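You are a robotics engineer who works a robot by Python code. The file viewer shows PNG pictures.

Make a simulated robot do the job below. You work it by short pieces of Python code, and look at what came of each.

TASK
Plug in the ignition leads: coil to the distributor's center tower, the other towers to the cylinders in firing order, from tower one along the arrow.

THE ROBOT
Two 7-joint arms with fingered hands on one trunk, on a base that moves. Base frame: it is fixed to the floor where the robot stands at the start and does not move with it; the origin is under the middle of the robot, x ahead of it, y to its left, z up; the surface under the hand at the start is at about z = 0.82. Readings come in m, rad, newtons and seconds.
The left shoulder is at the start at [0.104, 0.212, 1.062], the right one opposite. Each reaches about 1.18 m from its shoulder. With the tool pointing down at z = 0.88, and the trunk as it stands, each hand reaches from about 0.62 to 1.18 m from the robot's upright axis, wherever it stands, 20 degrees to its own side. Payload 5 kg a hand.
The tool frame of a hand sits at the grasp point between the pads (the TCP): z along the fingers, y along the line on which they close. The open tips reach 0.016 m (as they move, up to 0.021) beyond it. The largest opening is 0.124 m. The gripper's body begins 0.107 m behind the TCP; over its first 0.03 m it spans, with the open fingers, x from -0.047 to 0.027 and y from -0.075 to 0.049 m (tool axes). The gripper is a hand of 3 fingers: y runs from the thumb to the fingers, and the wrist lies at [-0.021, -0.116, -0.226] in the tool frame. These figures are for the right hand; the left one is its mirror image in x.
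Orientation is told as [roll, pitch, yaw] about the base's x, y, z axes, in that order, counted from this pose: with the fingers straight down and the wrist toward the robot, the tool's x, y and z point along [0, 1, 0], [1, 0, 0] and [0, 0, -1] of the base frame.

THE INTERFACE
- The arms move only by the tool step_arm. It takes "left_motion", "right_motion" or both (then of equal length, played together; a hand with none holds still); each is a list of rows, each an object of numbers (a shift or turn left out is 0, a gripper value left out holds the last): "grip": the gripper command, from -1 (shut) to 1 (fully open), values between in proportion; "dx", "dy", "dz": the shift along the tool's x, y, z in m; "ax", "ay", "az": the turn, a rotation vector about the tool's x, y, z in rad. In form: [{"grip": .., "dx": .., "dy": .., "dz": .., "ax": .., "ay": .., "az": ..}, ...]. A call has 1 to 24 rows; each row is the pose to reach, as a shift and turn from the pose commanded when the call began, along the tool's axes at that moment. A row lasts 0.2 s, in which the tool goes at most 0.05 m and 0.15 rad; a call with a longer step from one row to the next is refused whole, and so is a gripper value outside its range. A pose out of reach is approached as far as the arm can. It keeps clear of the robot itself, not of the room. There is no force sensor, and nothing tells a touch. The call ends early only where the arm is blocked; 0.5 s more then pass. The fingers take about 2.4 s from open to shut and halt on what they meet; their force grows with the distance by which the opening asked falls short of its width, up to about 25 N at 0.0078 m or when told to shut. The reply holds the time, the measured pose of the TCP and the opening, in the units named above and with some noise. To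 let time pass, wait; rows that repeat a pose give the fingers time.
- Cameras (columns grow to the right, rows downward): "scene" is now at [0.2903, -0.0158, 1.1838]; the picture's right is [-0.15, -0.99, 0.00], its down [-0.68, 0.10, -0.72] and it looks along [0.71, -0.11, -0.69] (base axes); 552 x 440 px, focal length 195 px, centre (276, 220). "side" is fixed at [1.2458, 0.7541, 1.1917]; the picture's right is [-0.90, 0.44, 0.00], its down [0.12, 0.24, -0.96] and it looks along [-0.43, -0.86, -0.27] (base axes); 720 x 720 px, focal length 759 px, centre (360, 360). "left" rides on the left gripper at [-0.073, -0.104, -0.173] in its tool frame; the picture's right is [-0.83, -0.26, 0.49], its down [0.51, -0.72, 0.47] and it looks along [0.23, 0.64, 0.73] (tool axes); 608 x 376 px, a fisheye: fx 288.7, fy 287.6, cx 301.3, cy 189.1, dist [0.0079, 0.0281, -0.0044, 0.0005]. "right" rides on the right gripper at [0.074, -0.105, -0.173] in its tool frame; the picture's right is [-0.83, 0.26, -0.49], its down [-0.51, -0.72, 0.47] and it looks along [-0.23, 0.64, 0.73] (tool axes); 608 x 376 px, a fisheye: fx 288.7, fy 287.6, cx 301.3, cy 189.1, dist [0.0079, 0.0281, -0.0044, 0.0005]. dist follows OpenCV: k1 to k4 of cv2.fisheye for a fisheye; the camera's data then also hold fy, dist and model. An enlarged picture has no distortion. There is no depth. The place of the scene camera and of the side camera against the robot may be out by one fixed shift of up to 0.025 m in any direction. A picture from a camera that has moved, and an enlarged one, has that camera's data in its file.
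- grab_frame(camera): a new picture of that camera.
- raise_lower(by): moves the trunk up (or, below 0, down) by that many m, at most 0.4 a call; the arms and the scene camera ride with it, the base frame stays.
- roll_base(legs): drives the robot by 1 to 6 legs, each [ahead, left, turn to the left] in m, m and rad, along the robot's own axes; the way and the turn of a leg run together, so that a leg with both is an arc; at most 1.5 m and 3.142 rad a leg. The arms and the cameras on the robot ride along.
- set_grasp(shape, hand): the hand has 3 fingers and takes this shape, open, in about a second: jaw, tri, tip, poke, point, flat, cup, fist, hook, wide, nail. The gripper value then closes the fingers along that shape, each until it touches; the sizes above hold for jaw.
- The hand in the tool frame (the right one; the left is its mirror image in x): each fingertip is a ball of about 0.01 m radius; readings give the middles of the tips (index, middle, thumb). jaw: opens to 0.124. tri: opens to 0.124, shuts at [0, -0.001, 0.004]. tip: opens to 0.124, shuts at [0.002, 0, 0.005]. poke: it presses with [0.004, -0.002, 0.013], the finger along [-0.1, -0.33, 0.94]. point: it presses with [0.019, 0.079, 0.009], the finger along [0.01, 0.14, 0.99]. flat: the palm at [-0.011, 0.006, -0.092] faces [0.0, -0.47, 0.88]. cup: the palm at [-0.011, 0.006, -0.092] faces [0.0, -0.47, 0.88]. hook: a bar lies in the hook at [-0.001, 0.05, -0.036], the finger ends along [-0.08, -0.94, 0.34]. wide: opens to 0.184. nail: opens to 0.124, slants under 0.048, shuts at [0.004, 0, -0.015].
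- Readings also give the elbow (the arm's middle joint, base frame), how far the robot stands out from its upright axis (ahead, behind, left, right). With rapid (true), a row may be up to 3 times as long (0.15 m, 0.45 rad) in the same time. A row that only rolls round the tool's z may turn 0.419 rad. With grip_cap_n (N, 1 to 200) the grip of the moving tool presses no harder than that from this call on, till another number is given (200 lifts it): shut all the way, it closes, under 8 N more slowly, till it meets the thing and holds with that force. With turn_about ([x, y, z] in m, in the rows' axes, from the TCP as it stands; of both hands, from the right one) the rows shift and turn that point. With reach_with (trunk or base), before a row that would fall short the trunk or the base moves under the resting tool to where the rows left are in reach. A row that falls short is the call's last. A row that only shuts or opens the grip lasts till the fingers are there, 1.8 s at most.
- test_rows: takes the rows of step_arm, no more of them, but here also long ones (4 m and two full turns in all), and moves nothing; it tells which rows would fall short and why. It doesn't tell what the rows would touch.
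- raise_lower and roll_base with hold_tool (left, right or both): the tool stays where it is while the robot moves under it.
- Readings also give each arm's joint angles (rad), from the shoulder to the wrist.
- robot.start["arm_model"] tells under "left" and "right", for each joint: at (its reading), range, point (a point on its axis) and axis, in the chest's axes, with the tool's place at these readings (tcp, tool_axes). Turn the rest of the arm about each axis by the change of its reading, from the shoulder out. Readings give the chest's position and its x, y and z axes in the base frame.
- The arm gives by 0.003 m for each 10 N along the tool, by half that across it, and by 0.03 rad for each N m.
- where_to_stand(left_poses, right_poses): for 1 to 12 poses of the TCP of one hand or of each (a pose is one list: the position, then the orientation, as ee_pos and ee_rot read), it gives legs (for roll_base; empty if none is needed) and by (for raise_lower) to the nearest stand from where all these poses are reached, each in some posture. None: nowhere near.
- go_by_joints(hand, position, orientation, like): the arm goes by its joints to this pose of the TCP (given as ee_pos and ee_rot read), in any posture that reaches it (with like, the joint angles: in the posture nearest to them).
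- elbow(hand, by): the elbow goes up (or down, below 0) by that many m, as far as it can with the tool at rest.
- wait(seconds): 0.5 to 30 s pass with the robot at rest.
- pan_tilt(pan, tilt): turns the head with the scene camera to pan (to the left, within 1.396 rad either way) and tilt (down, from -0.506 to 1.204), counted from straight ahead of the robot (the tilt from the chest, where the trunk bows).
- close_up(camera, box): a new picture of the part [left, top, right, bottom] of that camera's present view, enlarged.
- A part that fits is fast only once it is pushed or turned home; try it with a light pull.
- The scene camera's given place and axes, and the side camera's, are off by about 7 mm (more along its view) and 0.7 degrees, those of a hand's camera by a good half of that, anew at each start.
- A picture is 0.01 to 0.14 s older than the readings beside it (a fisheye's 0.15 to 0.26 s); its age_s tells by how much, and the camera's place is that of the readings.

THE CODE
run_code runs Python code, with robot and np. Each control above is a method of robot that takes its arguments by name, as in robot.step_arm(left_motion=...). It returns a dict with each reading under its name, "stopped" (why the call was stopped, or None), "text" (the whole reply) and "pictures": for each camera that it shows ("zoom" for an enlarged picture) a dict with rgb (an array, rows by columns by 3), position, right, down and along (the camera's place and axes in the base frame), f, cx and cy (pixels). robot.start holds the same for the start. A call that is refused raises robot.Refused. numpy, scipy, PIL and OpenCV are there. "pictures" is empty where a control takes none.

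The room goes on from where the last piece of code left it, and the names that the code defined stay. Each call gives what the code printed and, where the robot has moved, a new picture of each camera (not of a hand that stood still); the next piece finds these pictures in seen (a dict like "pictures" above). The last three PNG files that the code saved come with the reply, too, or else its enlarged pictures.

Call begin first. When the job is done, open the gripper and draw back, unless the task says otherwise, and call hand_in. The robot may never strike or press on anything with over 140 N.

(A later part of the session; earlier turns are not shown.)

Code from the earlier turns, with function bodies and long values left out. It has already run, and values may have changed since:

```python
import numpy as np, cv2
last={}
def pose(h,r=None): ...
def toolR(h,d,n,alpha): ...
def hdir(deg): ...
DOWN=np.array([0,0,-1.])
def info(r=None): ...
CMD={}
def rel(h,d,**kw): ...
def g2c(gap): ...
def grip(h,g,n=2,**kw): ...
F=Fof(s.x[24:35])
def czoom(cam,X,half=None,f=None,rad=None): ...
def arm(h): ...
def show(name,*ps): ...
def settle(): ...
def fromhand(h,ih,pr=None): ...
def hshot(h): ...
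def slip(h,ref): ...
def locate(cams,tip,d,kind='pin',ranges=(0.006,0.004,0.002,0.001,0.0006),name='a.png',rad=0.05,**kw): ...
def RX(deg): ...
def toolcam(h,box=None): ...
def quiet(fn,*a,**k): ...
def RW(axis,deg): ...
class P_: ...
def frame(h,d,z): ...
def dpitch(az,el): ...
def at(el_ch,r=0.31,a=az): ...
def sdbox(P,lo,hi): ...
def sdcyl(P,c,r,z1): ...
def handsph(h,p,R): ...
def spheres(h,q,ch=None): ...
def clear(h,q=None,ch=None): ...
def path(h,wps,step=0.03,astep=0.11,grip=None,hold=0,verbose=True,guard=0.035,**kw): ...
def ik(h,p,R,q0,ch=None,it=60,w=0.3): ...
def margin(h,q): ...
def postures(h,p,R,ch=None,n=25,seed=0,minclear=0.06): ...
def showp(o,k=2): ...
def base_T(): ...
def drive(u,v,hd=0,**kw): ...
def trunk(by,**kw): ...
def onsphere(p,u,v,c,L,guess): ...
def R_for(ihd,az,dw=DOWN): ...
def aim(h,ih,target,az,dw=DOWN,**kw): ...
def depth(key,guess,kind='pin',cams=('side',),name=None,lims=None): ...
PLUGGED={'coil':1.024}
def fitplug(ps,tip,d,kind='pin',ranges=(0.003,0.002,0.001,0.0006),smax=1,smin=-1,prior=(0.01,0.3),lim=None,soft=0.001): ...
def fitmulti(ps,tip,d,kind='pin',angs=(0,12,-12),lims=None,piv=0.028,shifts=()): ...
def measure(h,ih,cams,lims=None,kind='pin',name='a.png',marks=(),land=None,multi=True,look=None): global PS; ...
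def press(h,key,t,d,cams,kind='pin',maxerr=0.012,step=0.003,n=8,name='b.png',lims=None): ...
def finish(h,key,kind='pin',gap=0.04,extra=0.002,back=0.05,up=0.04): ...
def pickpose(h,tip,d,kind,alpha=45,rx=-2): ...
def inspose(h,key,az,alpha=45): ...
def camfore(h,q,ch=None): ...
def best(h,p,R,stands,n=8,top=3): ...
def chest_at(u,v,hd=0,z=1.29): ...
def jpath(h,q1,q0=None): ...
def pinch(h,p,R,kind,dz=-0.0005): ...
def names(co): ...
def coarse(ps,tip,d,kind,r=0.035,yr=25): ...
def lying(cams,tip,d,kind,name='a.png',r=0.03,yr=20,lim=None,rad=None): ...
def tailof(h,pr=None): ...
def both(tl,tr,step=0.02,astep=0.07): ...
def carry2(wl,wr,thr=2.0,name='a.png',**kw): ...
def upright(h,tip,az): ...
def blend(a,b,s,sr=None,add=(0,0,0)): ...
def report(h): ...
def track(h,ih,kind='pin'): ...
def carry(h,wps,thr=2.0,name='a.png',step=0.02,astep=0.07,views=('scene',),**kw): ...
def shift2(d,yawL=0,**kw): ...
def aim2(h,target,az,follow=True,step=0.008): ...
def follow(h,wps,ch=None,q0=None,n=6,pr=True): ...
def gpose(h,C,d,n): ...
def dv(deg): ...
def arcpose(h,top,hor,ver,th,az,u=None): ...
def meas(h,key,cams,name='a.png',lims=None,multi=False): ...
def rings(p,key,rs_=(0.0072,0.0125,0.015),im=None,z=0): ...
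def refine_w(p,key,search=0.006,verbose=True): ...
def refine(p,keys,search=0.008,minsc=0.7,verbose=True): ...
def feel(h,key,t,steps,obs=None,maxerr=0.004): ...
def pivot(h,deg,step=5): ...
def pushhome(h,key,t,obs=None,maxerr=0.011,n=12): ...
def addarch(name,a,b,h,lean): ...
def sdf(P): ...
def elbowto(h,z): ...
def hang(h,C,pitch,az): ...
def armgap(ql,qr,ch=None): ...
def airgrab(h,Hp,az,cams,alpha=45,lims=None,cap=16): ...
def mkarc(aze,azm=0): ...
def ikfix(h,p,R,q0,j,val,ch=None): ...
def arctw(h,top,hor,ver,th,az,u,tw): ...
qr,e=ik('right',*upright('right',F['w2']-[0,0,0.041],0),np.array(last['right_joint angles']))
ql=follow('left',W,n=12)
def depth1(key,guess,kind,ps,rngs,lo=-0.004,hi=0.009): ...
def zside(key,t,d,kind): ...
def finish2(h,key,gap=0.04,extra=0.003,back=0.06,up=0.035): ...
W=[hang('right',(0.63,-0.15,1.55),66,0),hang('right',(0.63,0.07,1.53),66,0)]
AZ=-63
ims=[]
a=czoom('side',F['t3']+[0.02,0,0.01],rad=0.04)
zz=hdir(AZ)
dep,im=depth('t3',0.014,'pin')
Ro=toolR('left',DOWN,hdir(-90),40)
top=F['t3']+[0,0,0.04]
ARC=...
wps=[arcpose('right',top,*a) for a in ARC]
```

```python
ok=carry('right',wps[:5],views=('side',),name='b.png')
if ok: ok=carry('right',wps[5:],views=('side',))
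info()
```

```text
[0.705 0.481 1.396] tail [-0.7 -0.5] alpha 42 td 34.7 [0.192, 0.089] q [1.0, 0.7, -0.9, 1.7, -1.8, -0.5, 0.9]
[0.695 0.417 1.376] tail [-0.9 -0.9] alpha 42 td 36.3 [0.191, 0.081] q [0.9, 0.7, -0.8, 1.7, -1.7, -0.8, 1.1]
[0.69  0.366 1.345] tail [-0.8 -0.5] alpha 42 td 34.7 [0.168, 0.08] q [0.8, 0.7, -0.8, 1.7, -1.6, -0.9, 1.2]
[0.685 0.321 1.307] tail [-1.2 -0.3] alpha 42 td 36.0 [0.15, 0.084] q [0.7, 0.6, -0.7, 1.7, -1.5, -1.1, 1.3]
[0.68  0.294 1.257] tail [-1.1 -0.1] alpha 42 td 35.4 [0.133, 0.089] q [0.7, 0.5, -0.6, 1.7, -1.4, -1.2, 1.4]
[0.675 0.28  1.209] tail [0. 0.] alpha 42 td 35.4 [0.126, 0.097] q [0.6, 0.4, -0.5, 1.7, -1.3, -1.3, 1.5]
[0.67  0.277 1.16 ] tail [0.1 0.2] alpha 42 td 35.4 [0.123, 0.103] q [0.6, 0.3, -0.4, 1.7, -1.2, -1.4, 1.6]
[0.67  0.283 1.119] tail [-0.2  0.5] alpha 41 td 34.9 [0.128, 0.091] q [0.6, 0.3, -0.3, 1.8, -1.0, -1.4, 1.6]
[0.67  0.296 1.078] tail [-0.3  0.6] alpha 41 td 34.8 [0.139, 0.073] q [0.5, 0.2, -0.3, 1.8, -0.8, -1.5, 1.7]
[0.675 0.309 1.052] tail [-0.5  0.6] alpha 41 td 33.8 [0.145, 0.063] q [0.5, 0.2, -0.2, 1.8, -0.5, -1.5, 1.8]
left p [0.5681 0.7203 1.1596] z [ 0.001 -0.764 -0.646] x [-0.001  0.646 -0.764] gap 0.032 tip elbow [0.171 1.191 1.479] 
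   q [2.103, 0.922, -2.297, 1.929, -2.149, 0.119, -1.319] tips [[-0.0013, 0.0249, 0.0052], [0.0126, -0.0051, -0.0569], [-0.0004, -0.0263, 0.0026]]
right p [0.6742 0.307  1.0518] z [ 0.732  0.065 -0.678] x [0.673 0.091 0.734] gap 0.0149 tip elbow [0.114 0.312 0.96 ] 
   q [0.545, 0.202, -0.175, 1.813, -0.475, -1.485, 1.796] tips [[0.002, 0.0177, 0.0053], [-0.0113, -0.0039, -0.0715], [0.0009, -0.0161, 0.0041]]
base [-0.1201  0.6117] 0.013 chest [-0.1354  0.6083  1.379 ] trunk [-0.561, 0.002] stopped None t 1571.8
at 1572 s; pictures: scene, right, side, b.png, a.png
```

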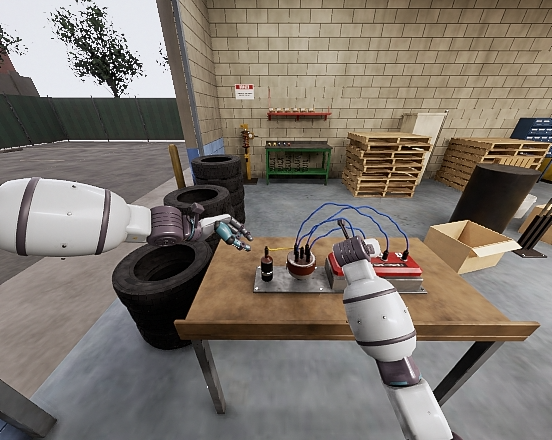

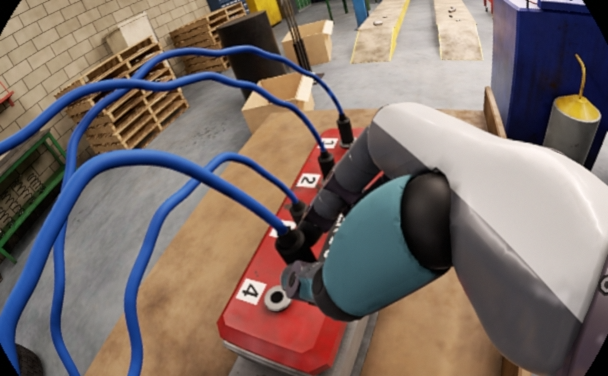

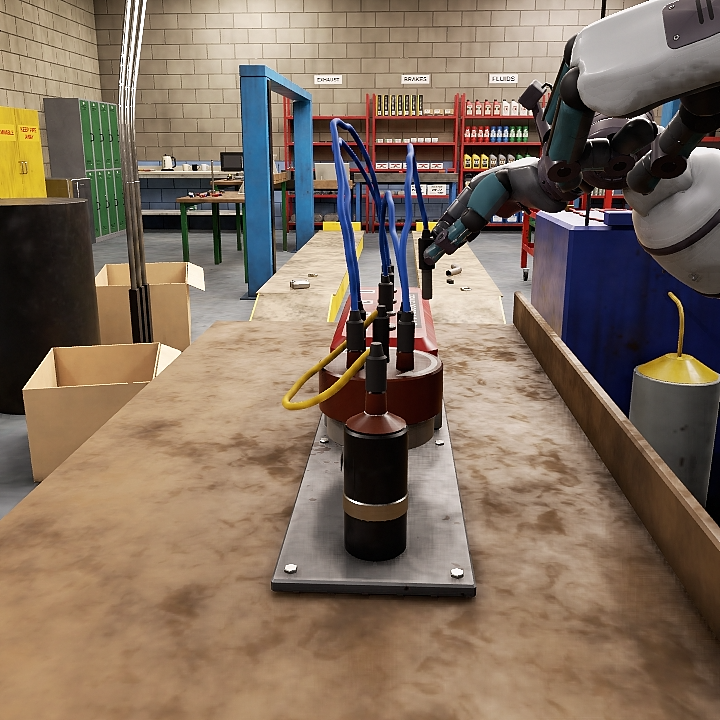

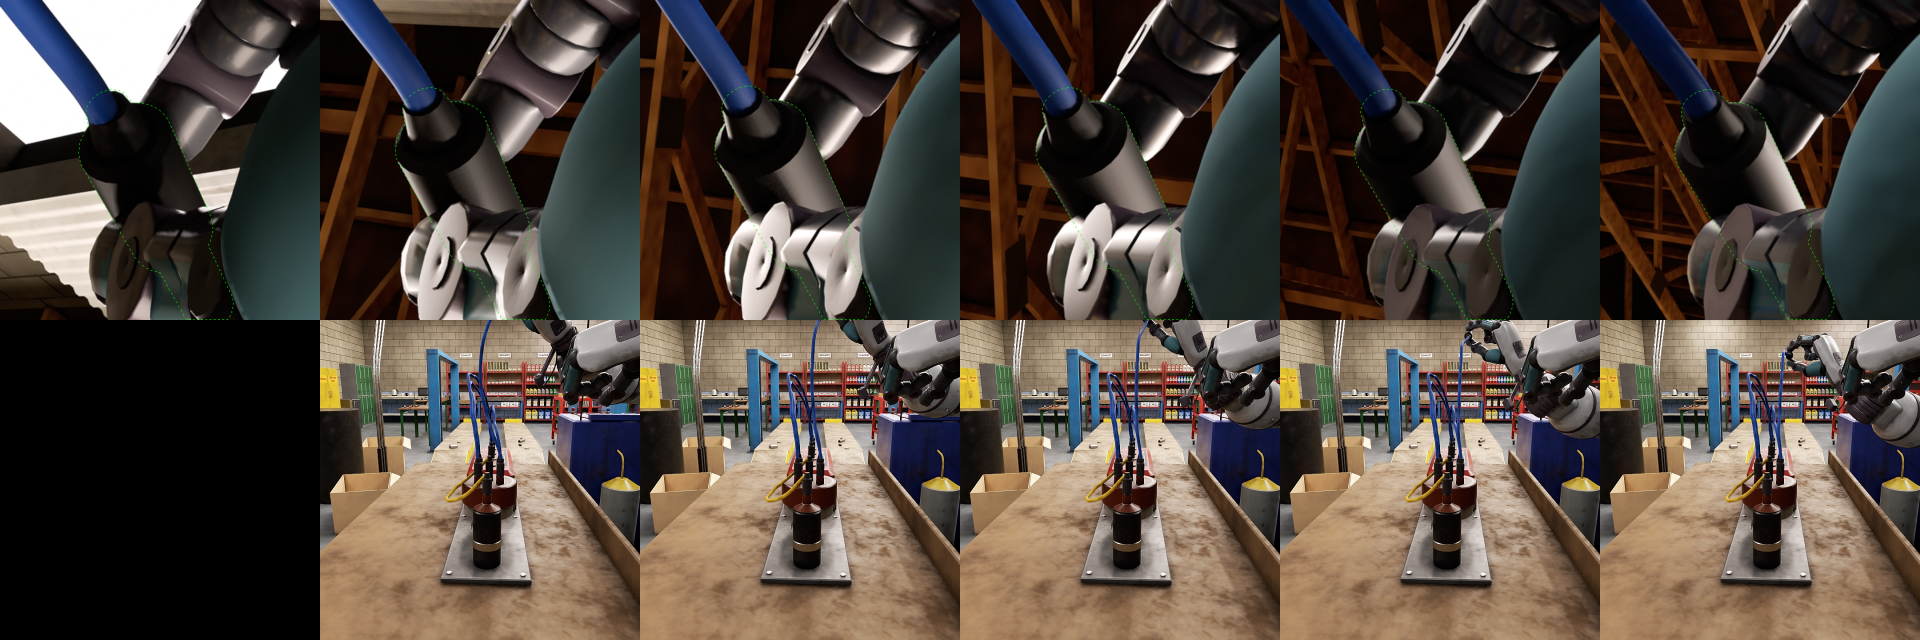

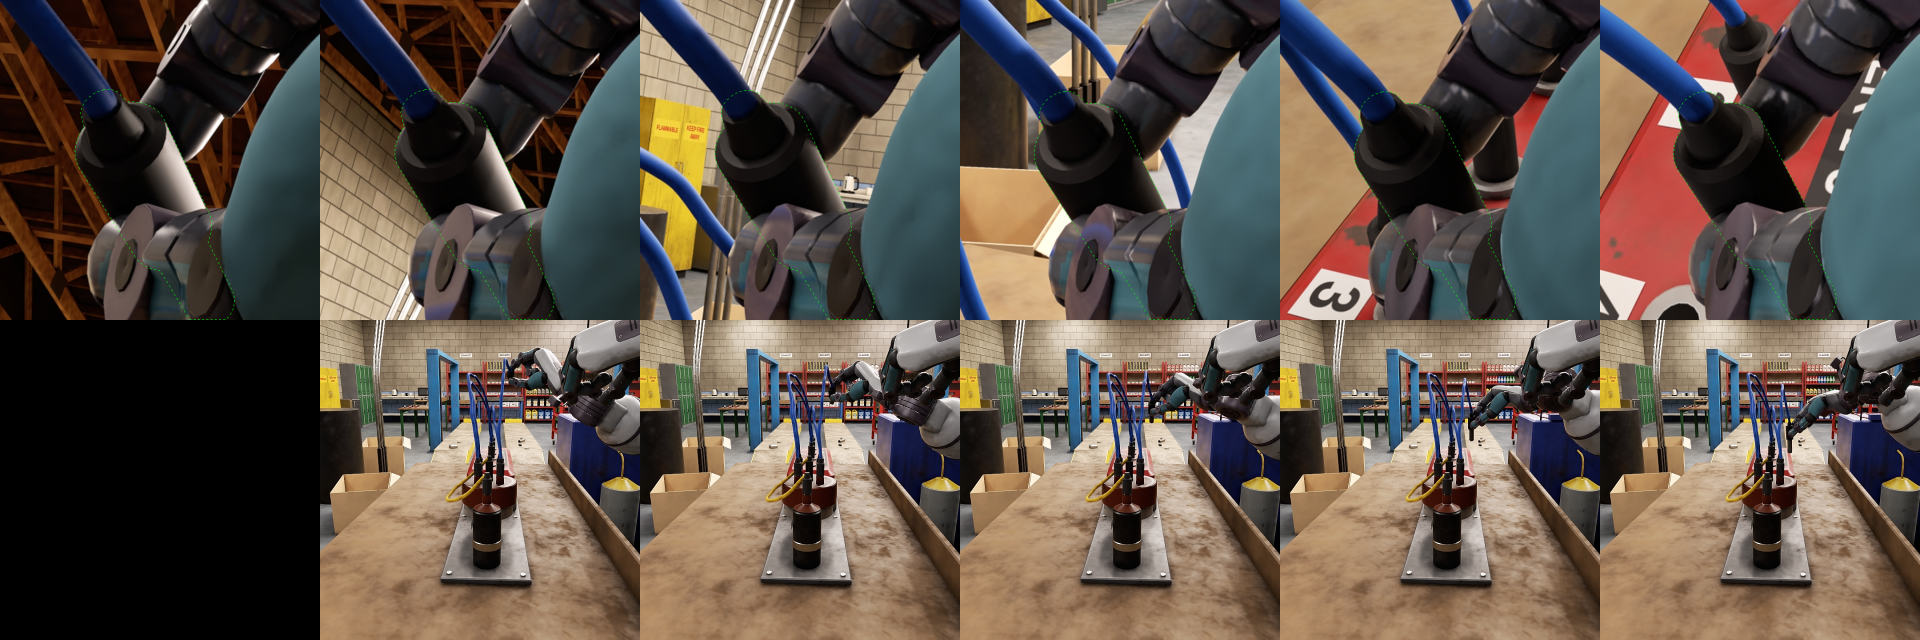

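```python
WKEY='w4'; addarch('arch4','t3','w4',0.14,-0.02)
Ro=toolR('left',DOWN,hdir(-98),38)
W=[(np.array([0.575,0.545,1.02]),Ro)]
qr,e=ik('right',*upright('right',F['w4']-[0,0,0.045],5),np.array(last['right_joint angles']))
ql=follow('left',W,n=12); g1,g2=armgap(ql,qr),armgap(ql,np.array(last['right_joint angles'])); print(g1,g2,clear('left',ql))
if min(g1,g2)>0.03 and clear('left',ql)['hand'][0]>0.025:
    path('left',W,step=0.025); settle()
    t,d=meas('right','w4',['side','right','left'],multi=True)
```

```text
Traceback (most recent call last):
  File "code231", line 1, in <module>
    WKEY='w4'; addarch('arch4','t3','w4',0.14,-0.02)
               ~~~~~~~^^^^^^^^^^^^^^^^^^^^^^^^^^^^^^
  File "code141", line 4, in addarch
    x=np.cos(np.linspace(0,np.pi,21)); y=np.sqrt(1-x**2); A=F[a].copy();B=F[b].copy();A[2]=PLUGGED[a];B[2]=PLUGGED[b]
                                                                                                           ~~~~~~~^^^
KeyError: 'w4'
at 1572 s; pictures: none, as the robot has not moved
```

```python
WKEY='w4'
Ro=toolR('left',DOWN,hdir(-98),38)
W=[(np.array([0.575,0.545,1.02]),Ro)]
qr,e=ik('right',*upright('right',F['w4']-[0,0,0.045],5),np.array(last['right_joint angles']))
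ql=follow('left',W,n=12); g1,g2=armgap(ql,qr),armgap(ql,np.array(last['right_joint angles'])); print(g1,g2,clear('left',ql))
if min(g1,g2)>0.03 and clear('left',ql)['hand'][0]>0.025:
    path('left',W,step=0.025); settle()
    t,d=meas('right','w4',['side','right','left'],multi=True)
```

```text
[0.57 0.55 1.02] [ 1.55  0.67 -1.88  1.73 -2.46  0.19 -1.24] e 0.0000 elb [0.27 1.1  1.31] [0.204, 0.056]
0.12559620269757368 0.16037087048308726 {'arm': (0.204, 'fore', 'lip'), 'hand': (0.056, 'hand', 'p_t3')}
left at [0.5731 0.5447 1.0187] err mm [-1.9 -0.3 -1.3] gap 0.032 q [1.55, 0.67, -1.87, 1.73, -2.47, 0.2, -1.24] {'arm': (0.202, 'fore', 'lip'), 'hand': (0.057, 'hand', 'p_t3')}
collar left w4 shift mm [ 0.5 -1.4] score 0.29
multi fit tip [0.6783 0.3042 0.9898] d [-0.04  -0.031 -0.999] off [ 0.2 -1. ] n 482 inl 0.87
right alpha 40.4 side 0.1  s 59.7 mm  outward offset 1.2 mm  td 33.8
tip-hole mm [-55.   -4.9  33.1] [-0.04  -0.031 -0.999]
at 1574 s; pictures: scene, left, side, a.png
```

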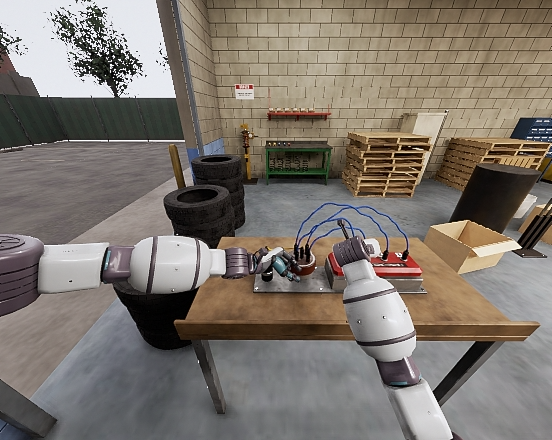

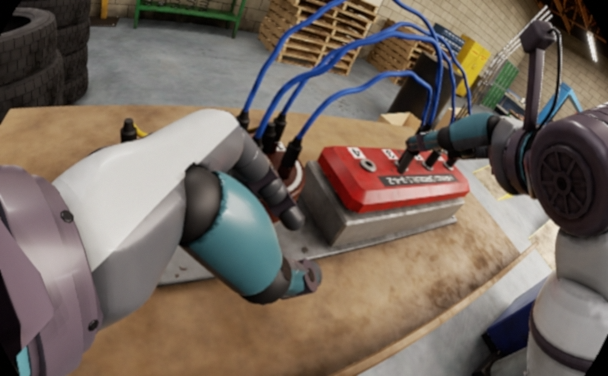

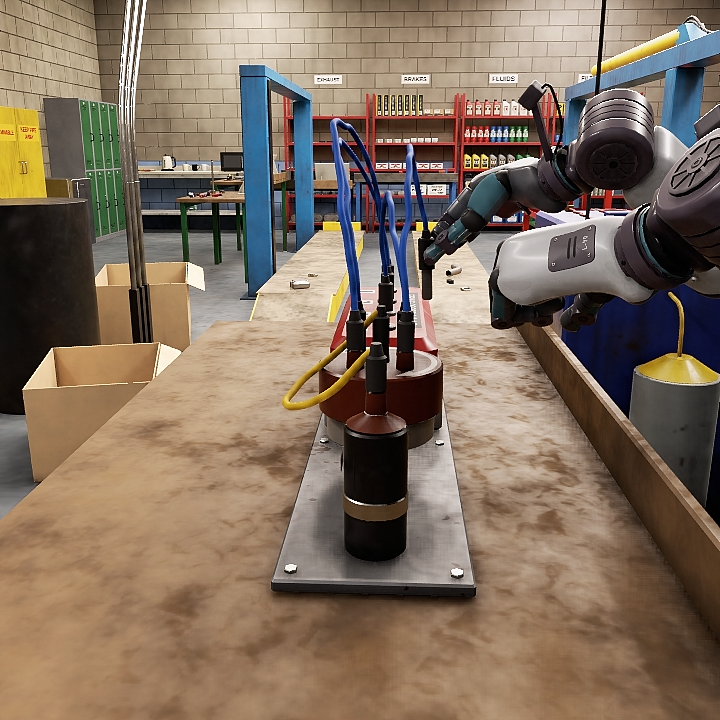

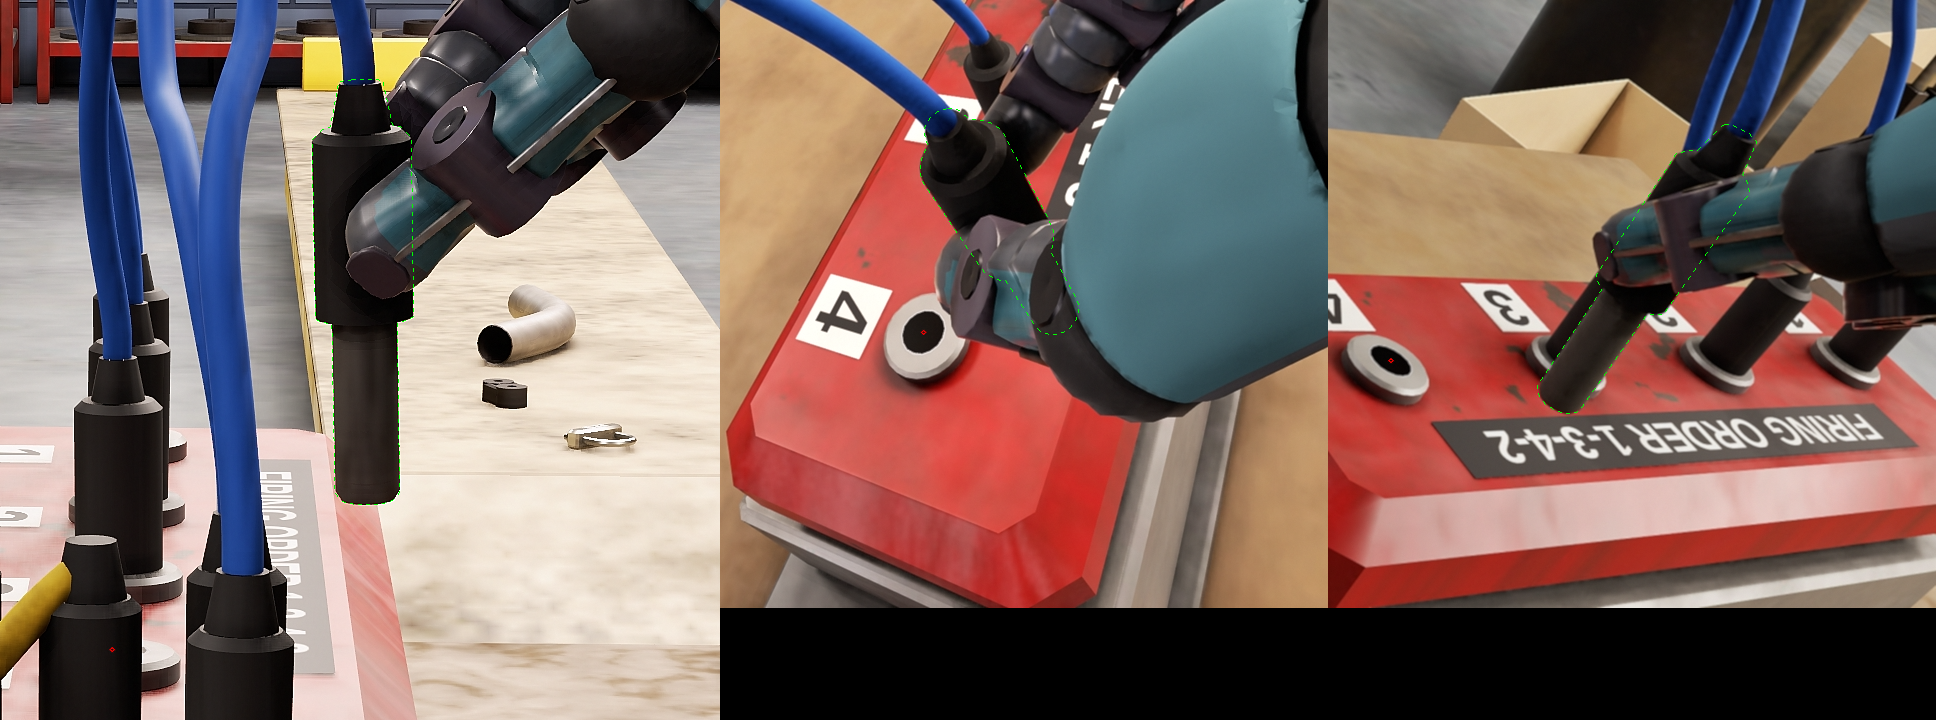

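```python
rel('left',[0,-0.035,0],step=0.02); settle()
aim2('right',F['w4']+[-0.02,0,0.016],5,follow=False)
t,d=meas('right','w4',['side','right','left'],name='b.png')
aim2('right',F['w4']+[0,0,0.014],5,follow=False,step=0.005)
t,d=meas('right','w4',['side','right','left'])
```

```text
left at [0.5723 0.5098 1.0176] err mm [-2.7 -0.2 -2.4] gap 0.032 q [1.5, 0.62, -1.82, 1.72, -2.49, 0.26, -1.24] {'arm': (0.199, 'fore', 'lip'), 'hand': (0.048, 'hand', 'p_t3')}
collar left w4 shift mm [ 0.8 -0.4] score 0.32
multi fit tip [0.713  0.309  0.9733] d [-0.002  0.004 -1.   ] off [-0.1 -1.8] n 425 inl 0.77
right alpha 40.4 side -0.1  s 58.9 mm  outward offset 1.1 mm  td 33.9
tip-hole mm [-20.4  -0.1  16.6] [-0.002  0.004 -1.   ]
collar left w4 shift mm [ 0.7 -0.2] score 0.32
multi fit tip [0.7348 0.3097 0.9701] d [ 0.018 -0.001 -1.   ] off [-0.9 -1.1] n 452 inl 0.77
right alpha 41.4 side 0.0  s 59.6 mm  outward offset 1.4 mm  td 33.9
tip-hole mm [ 1.4  0.5 13.4] [ 0.018 -0.001 -1.   ]
at 1580 s; pictures: scene, right, left, side, b.png, a.png
```

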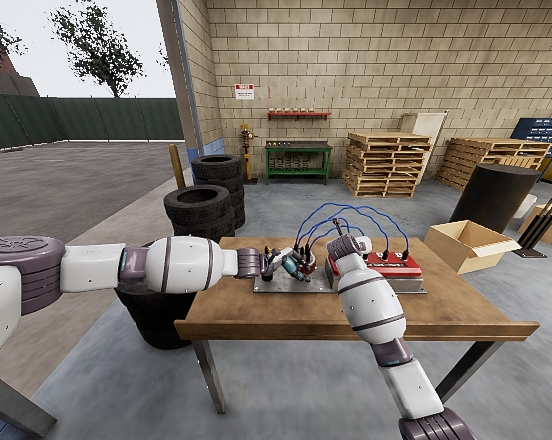

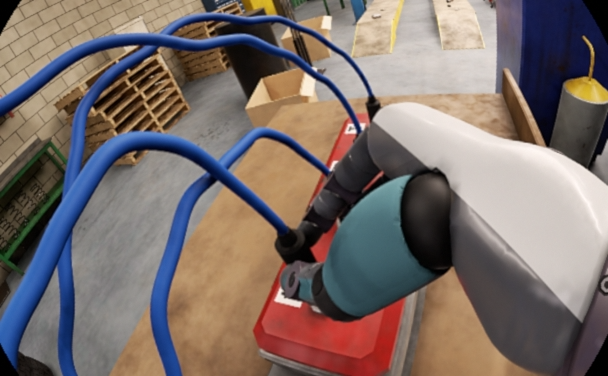

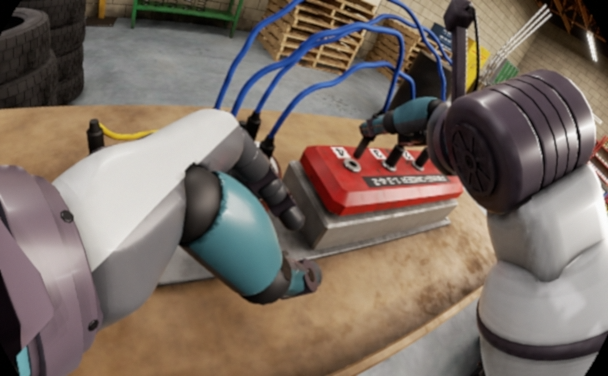

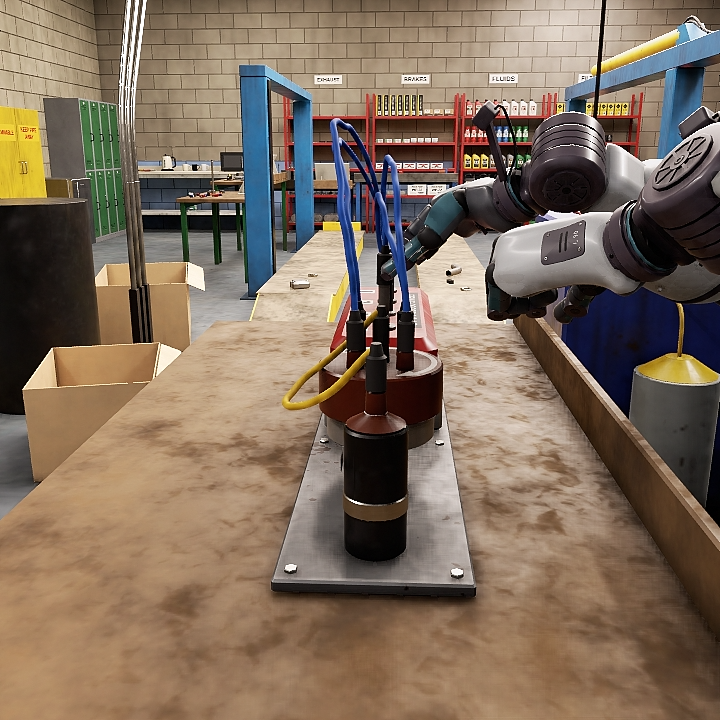

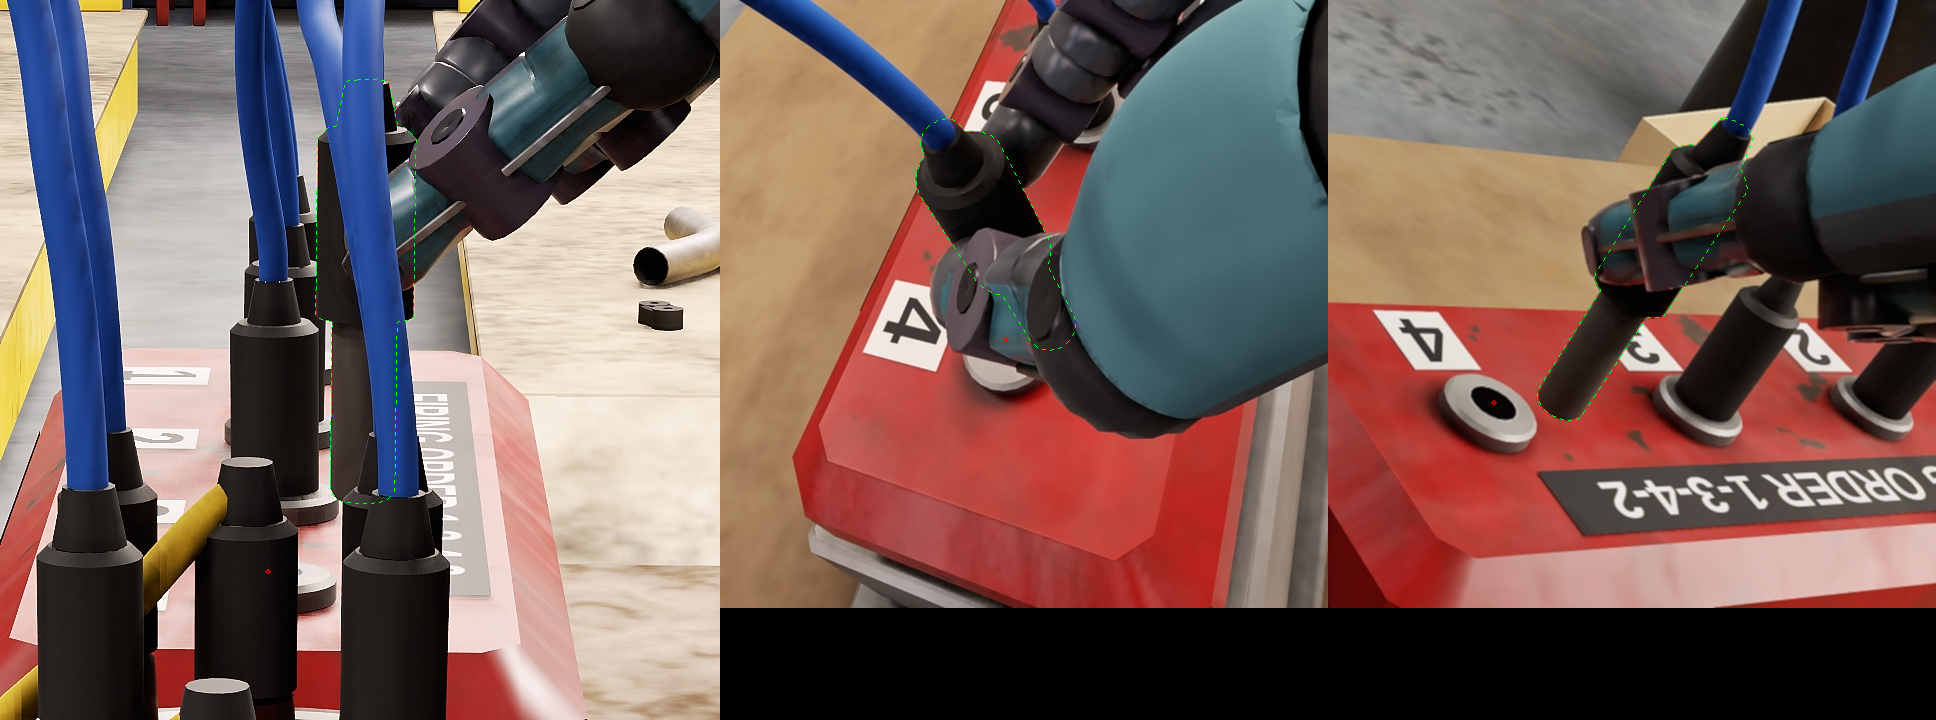

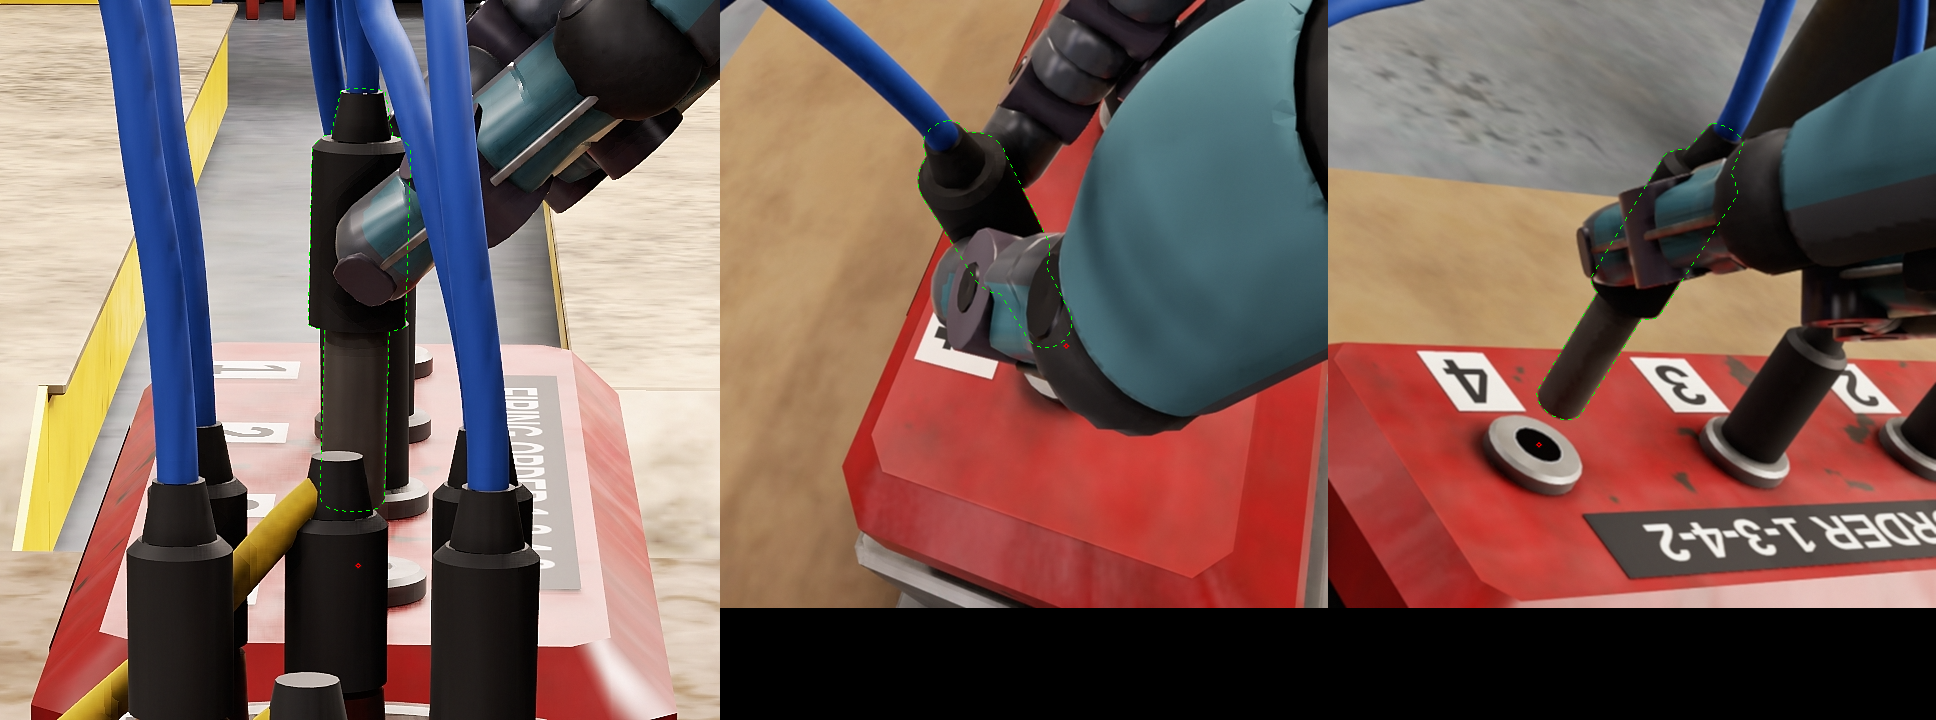

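```python
aim2('right',F['w4']+[0,0,0.0045],5,follow=False,step=0.005)
t,d=meas('right','w4',['side','right','left'])
```

```text
collar left w4 shift mm [ 0.6 -0.3] score 0.27
multi fit tip [0.7337 0.3088 0.9616] d [ 0.005  0.006 -1.   ] off [ 0.7 -0.6] n 433 inl 0.82
right alpha 41.7 side -0.3  s 59.1 mm  outward offset 1.4 mm  td 33.9
tip-hole mm [ 0.3 -0.4  4.9] [ 0.005  0.006 -1.   ]
at 1581 s; pictures: scene, right, side, a.png
```

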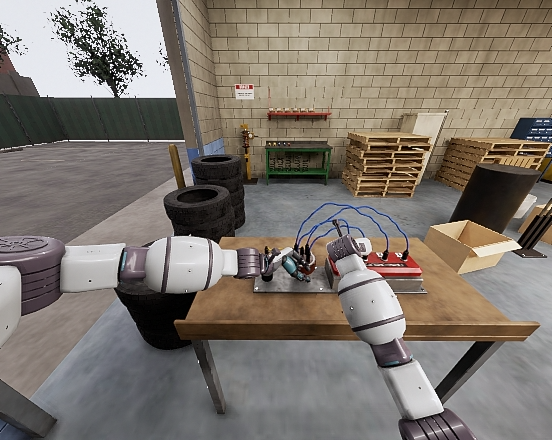

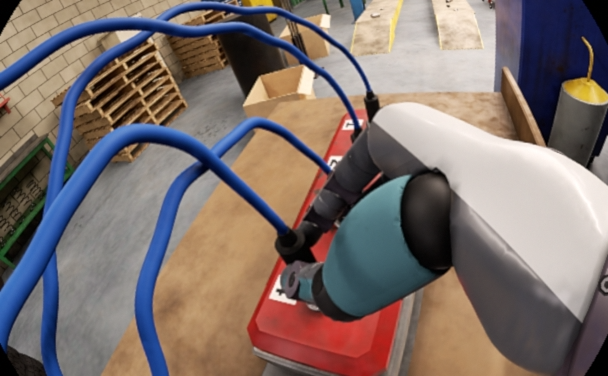

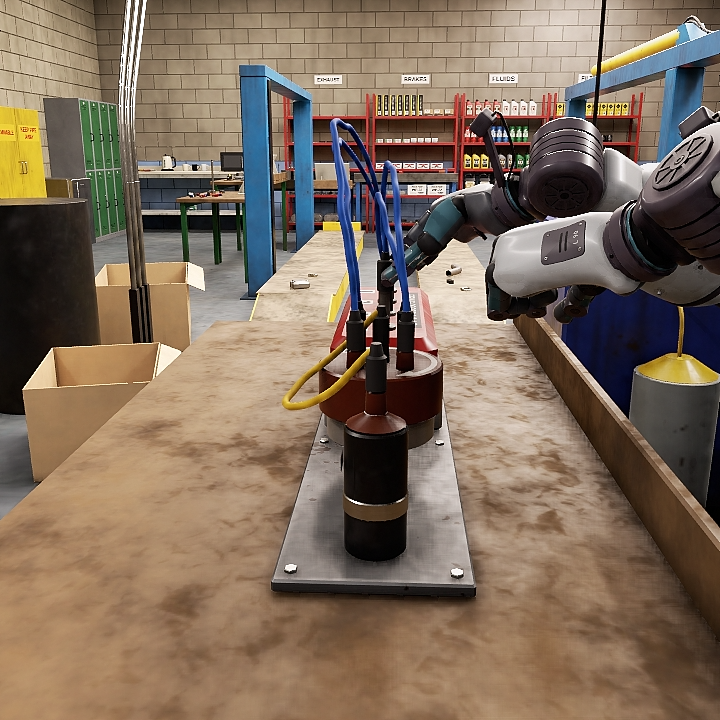

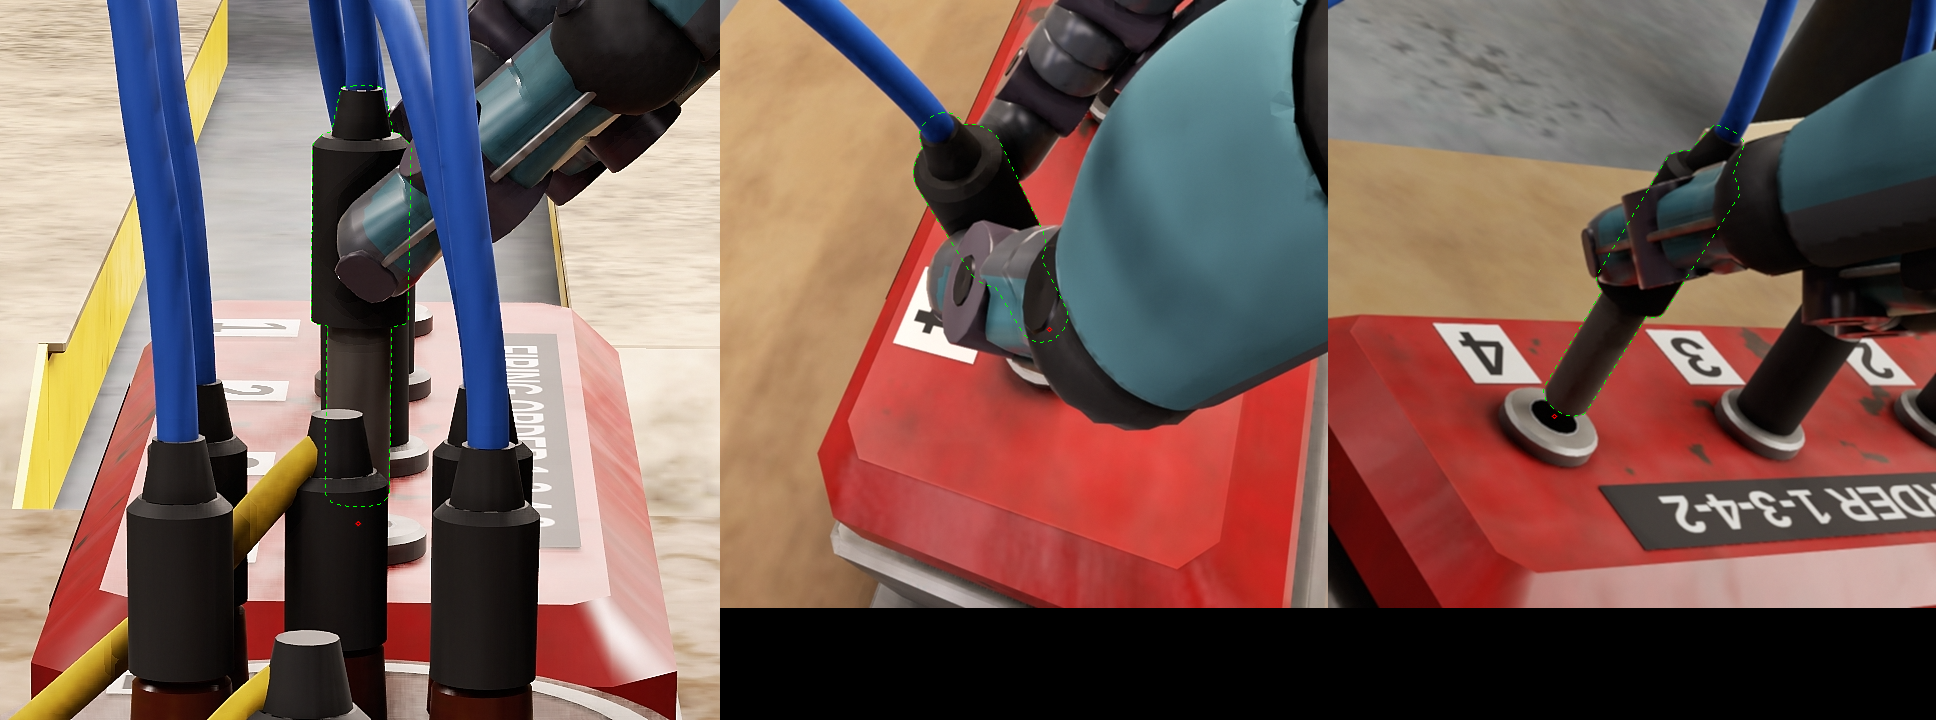

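```python
t=feel('right','w4',t,[[-0.0002,0.0005,-0.002],[0,0,-0.002],[0,0,-0.002],[0,0,-0.002],[0,0,-0.002],[0,0,-0.002]],maxerr=0.003)
```

```text
[-0.2  0.5 -2. ] tip [0.  2.8] du 0.000 err [-0.7 -2.1  0.7]
[ 0.  0. -2.] tip [0.  0.1] du 0.000 err [ 0.1 -1.8  0.6]
[ 0.  0. -2.] tip [ 0.  -0.8] du 0.000 err [ 0.  -1.9 -0.5]
[ 0.  0. -2.] tip [ 0.  -3.8] du 0.000 err [-0.9 -1.6  1.7]
[ 0.  0. -2.] tip [ 0.  -5.3] du 0.000 err [-0.1 -2.  -0.4]
[ 0.  0. -2.] tip [ 0.  -6.8] du 0.000 err [-1.6 -2.7  0.1]
at 1588 s; pictures: scene, right, side, a.png
```

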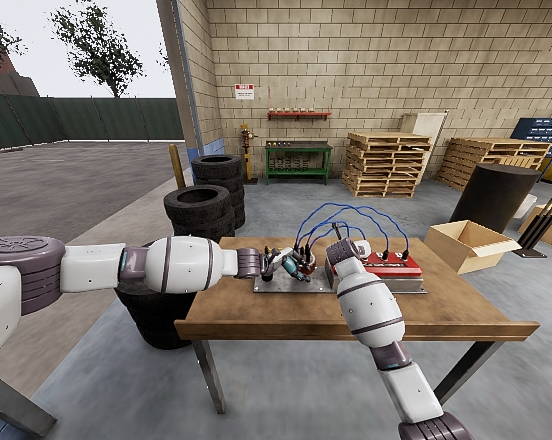

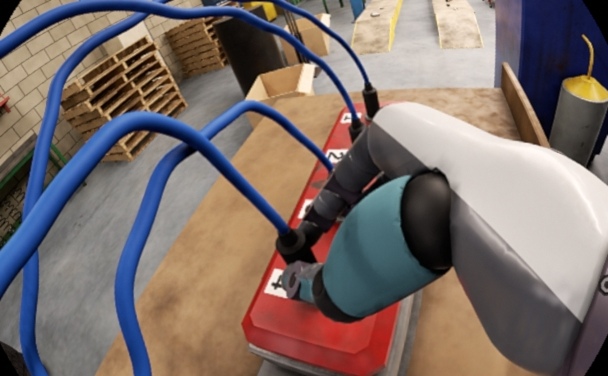

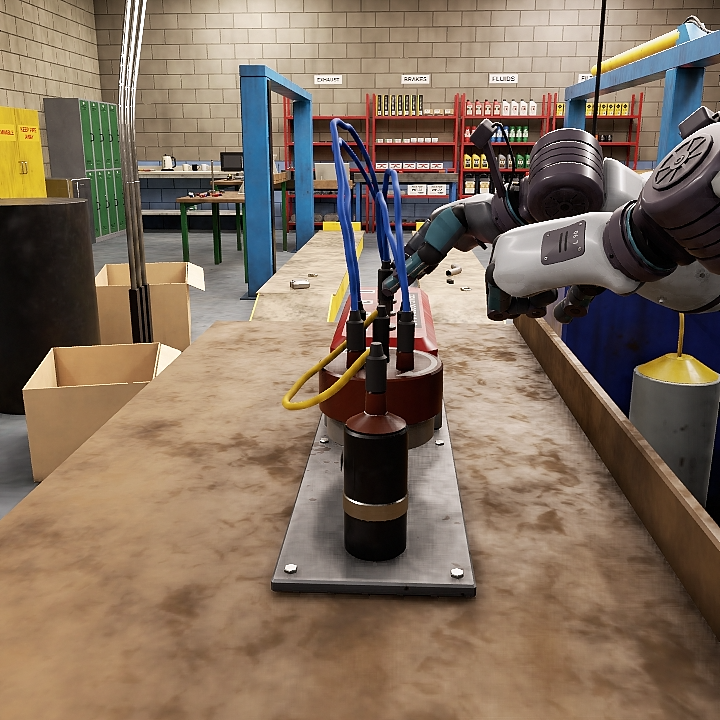

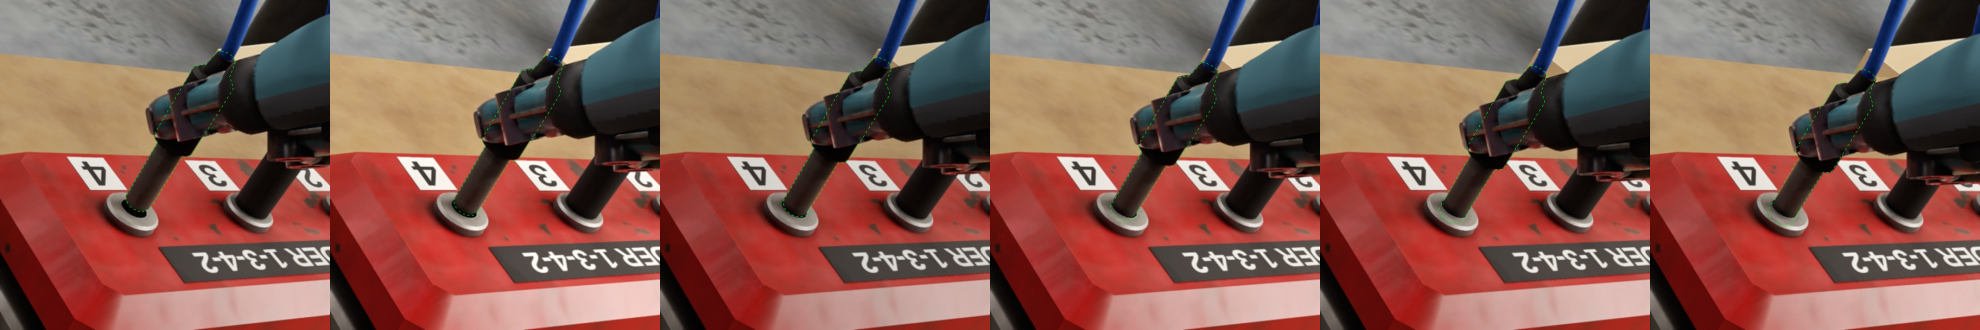

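```python
t=pushhome('right','w4',t,obs='side',n=16); print(clear('right'),armgap(np.array(last['left_joint angles']),np.array(last['right_joint angles'])))
```

```text
tip [  0.  -10.1] du 0.000 err [-1.1 -2.5  0.3] [[2, 18, 5], [0, -16, 3]]
tip [  0.  -13.7] du 0.000 err [-0.2 -1.4  0.9] [[2, 18, 5], [0, -16, 3]]
tip [  0.  -15.5] du 0.000 err [-0.7 -2.2  1.1] [[2, 18, 5], [0, -16, 3]]
tip [  0. -17.] du 0.000 err [-0.4 -2.4  1.8] [[3, 17, 5], [1, -16, 3]]
tip [  0.  -20.3] du 0.000 err [-2.4 -1.2  1.1] [[3, 17, 5], [1, -16, 3]]
tip [  0. -23.] du 0.000 err [-1.  -2.8  1.3] [[4, 17, 5], [1, -16, 3]]
tip [  0.  -23.6] du 0.000 err [-2.5 -1.8  3.6] [[4, 17, 5], [1, -15, 3]]
tip [  0.  -24.5] du 0.000 err [-3.3 -2.6  5.2] [[4, 17, 5], [1, -15, 3]]
tip [  0.  -24.8] du 0.000 err [-1.7 -2.5  7.3] [[4, 17, 5], [2, -15, 3]]
tip [  0.  -29.6] du 0.000 err [-1.4 -2.5  5.9] [[4, 17, 5], [2, -15, 3]]
tip [  0. -32.] du 0.000 err [-2.8 -1.7  6.3] [[4, 17, 5], [2, -16, 3]]
tip [  0.  -35.3] du 0.000 err [-2.1 -2.   5.9] [[4, 17, 5], [2, -15, 4]]
tip [  0.  -38.3] du 0.000 err [-2.2 -2.5  6.4] [[4, 17, 5], [2, -15, 4]]
tip [  0.  -40.1] du 0.000 err [-2.  -1.8  6.3] [[4, 17, 5], [2, -15, 4]]
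tip [  0.  -40.7] du 0.000 err [-1.9 -1.7  8.7] [[4, 17, 5], [2, -15, 4]]
{'arm': (0.089, 'fore', 'lip'), 'hand': (0.022, 'hand', 'p_w3')} 0.09528040880126665
at 1603 s; pictures: scene, right, side, a.png, b.png
```

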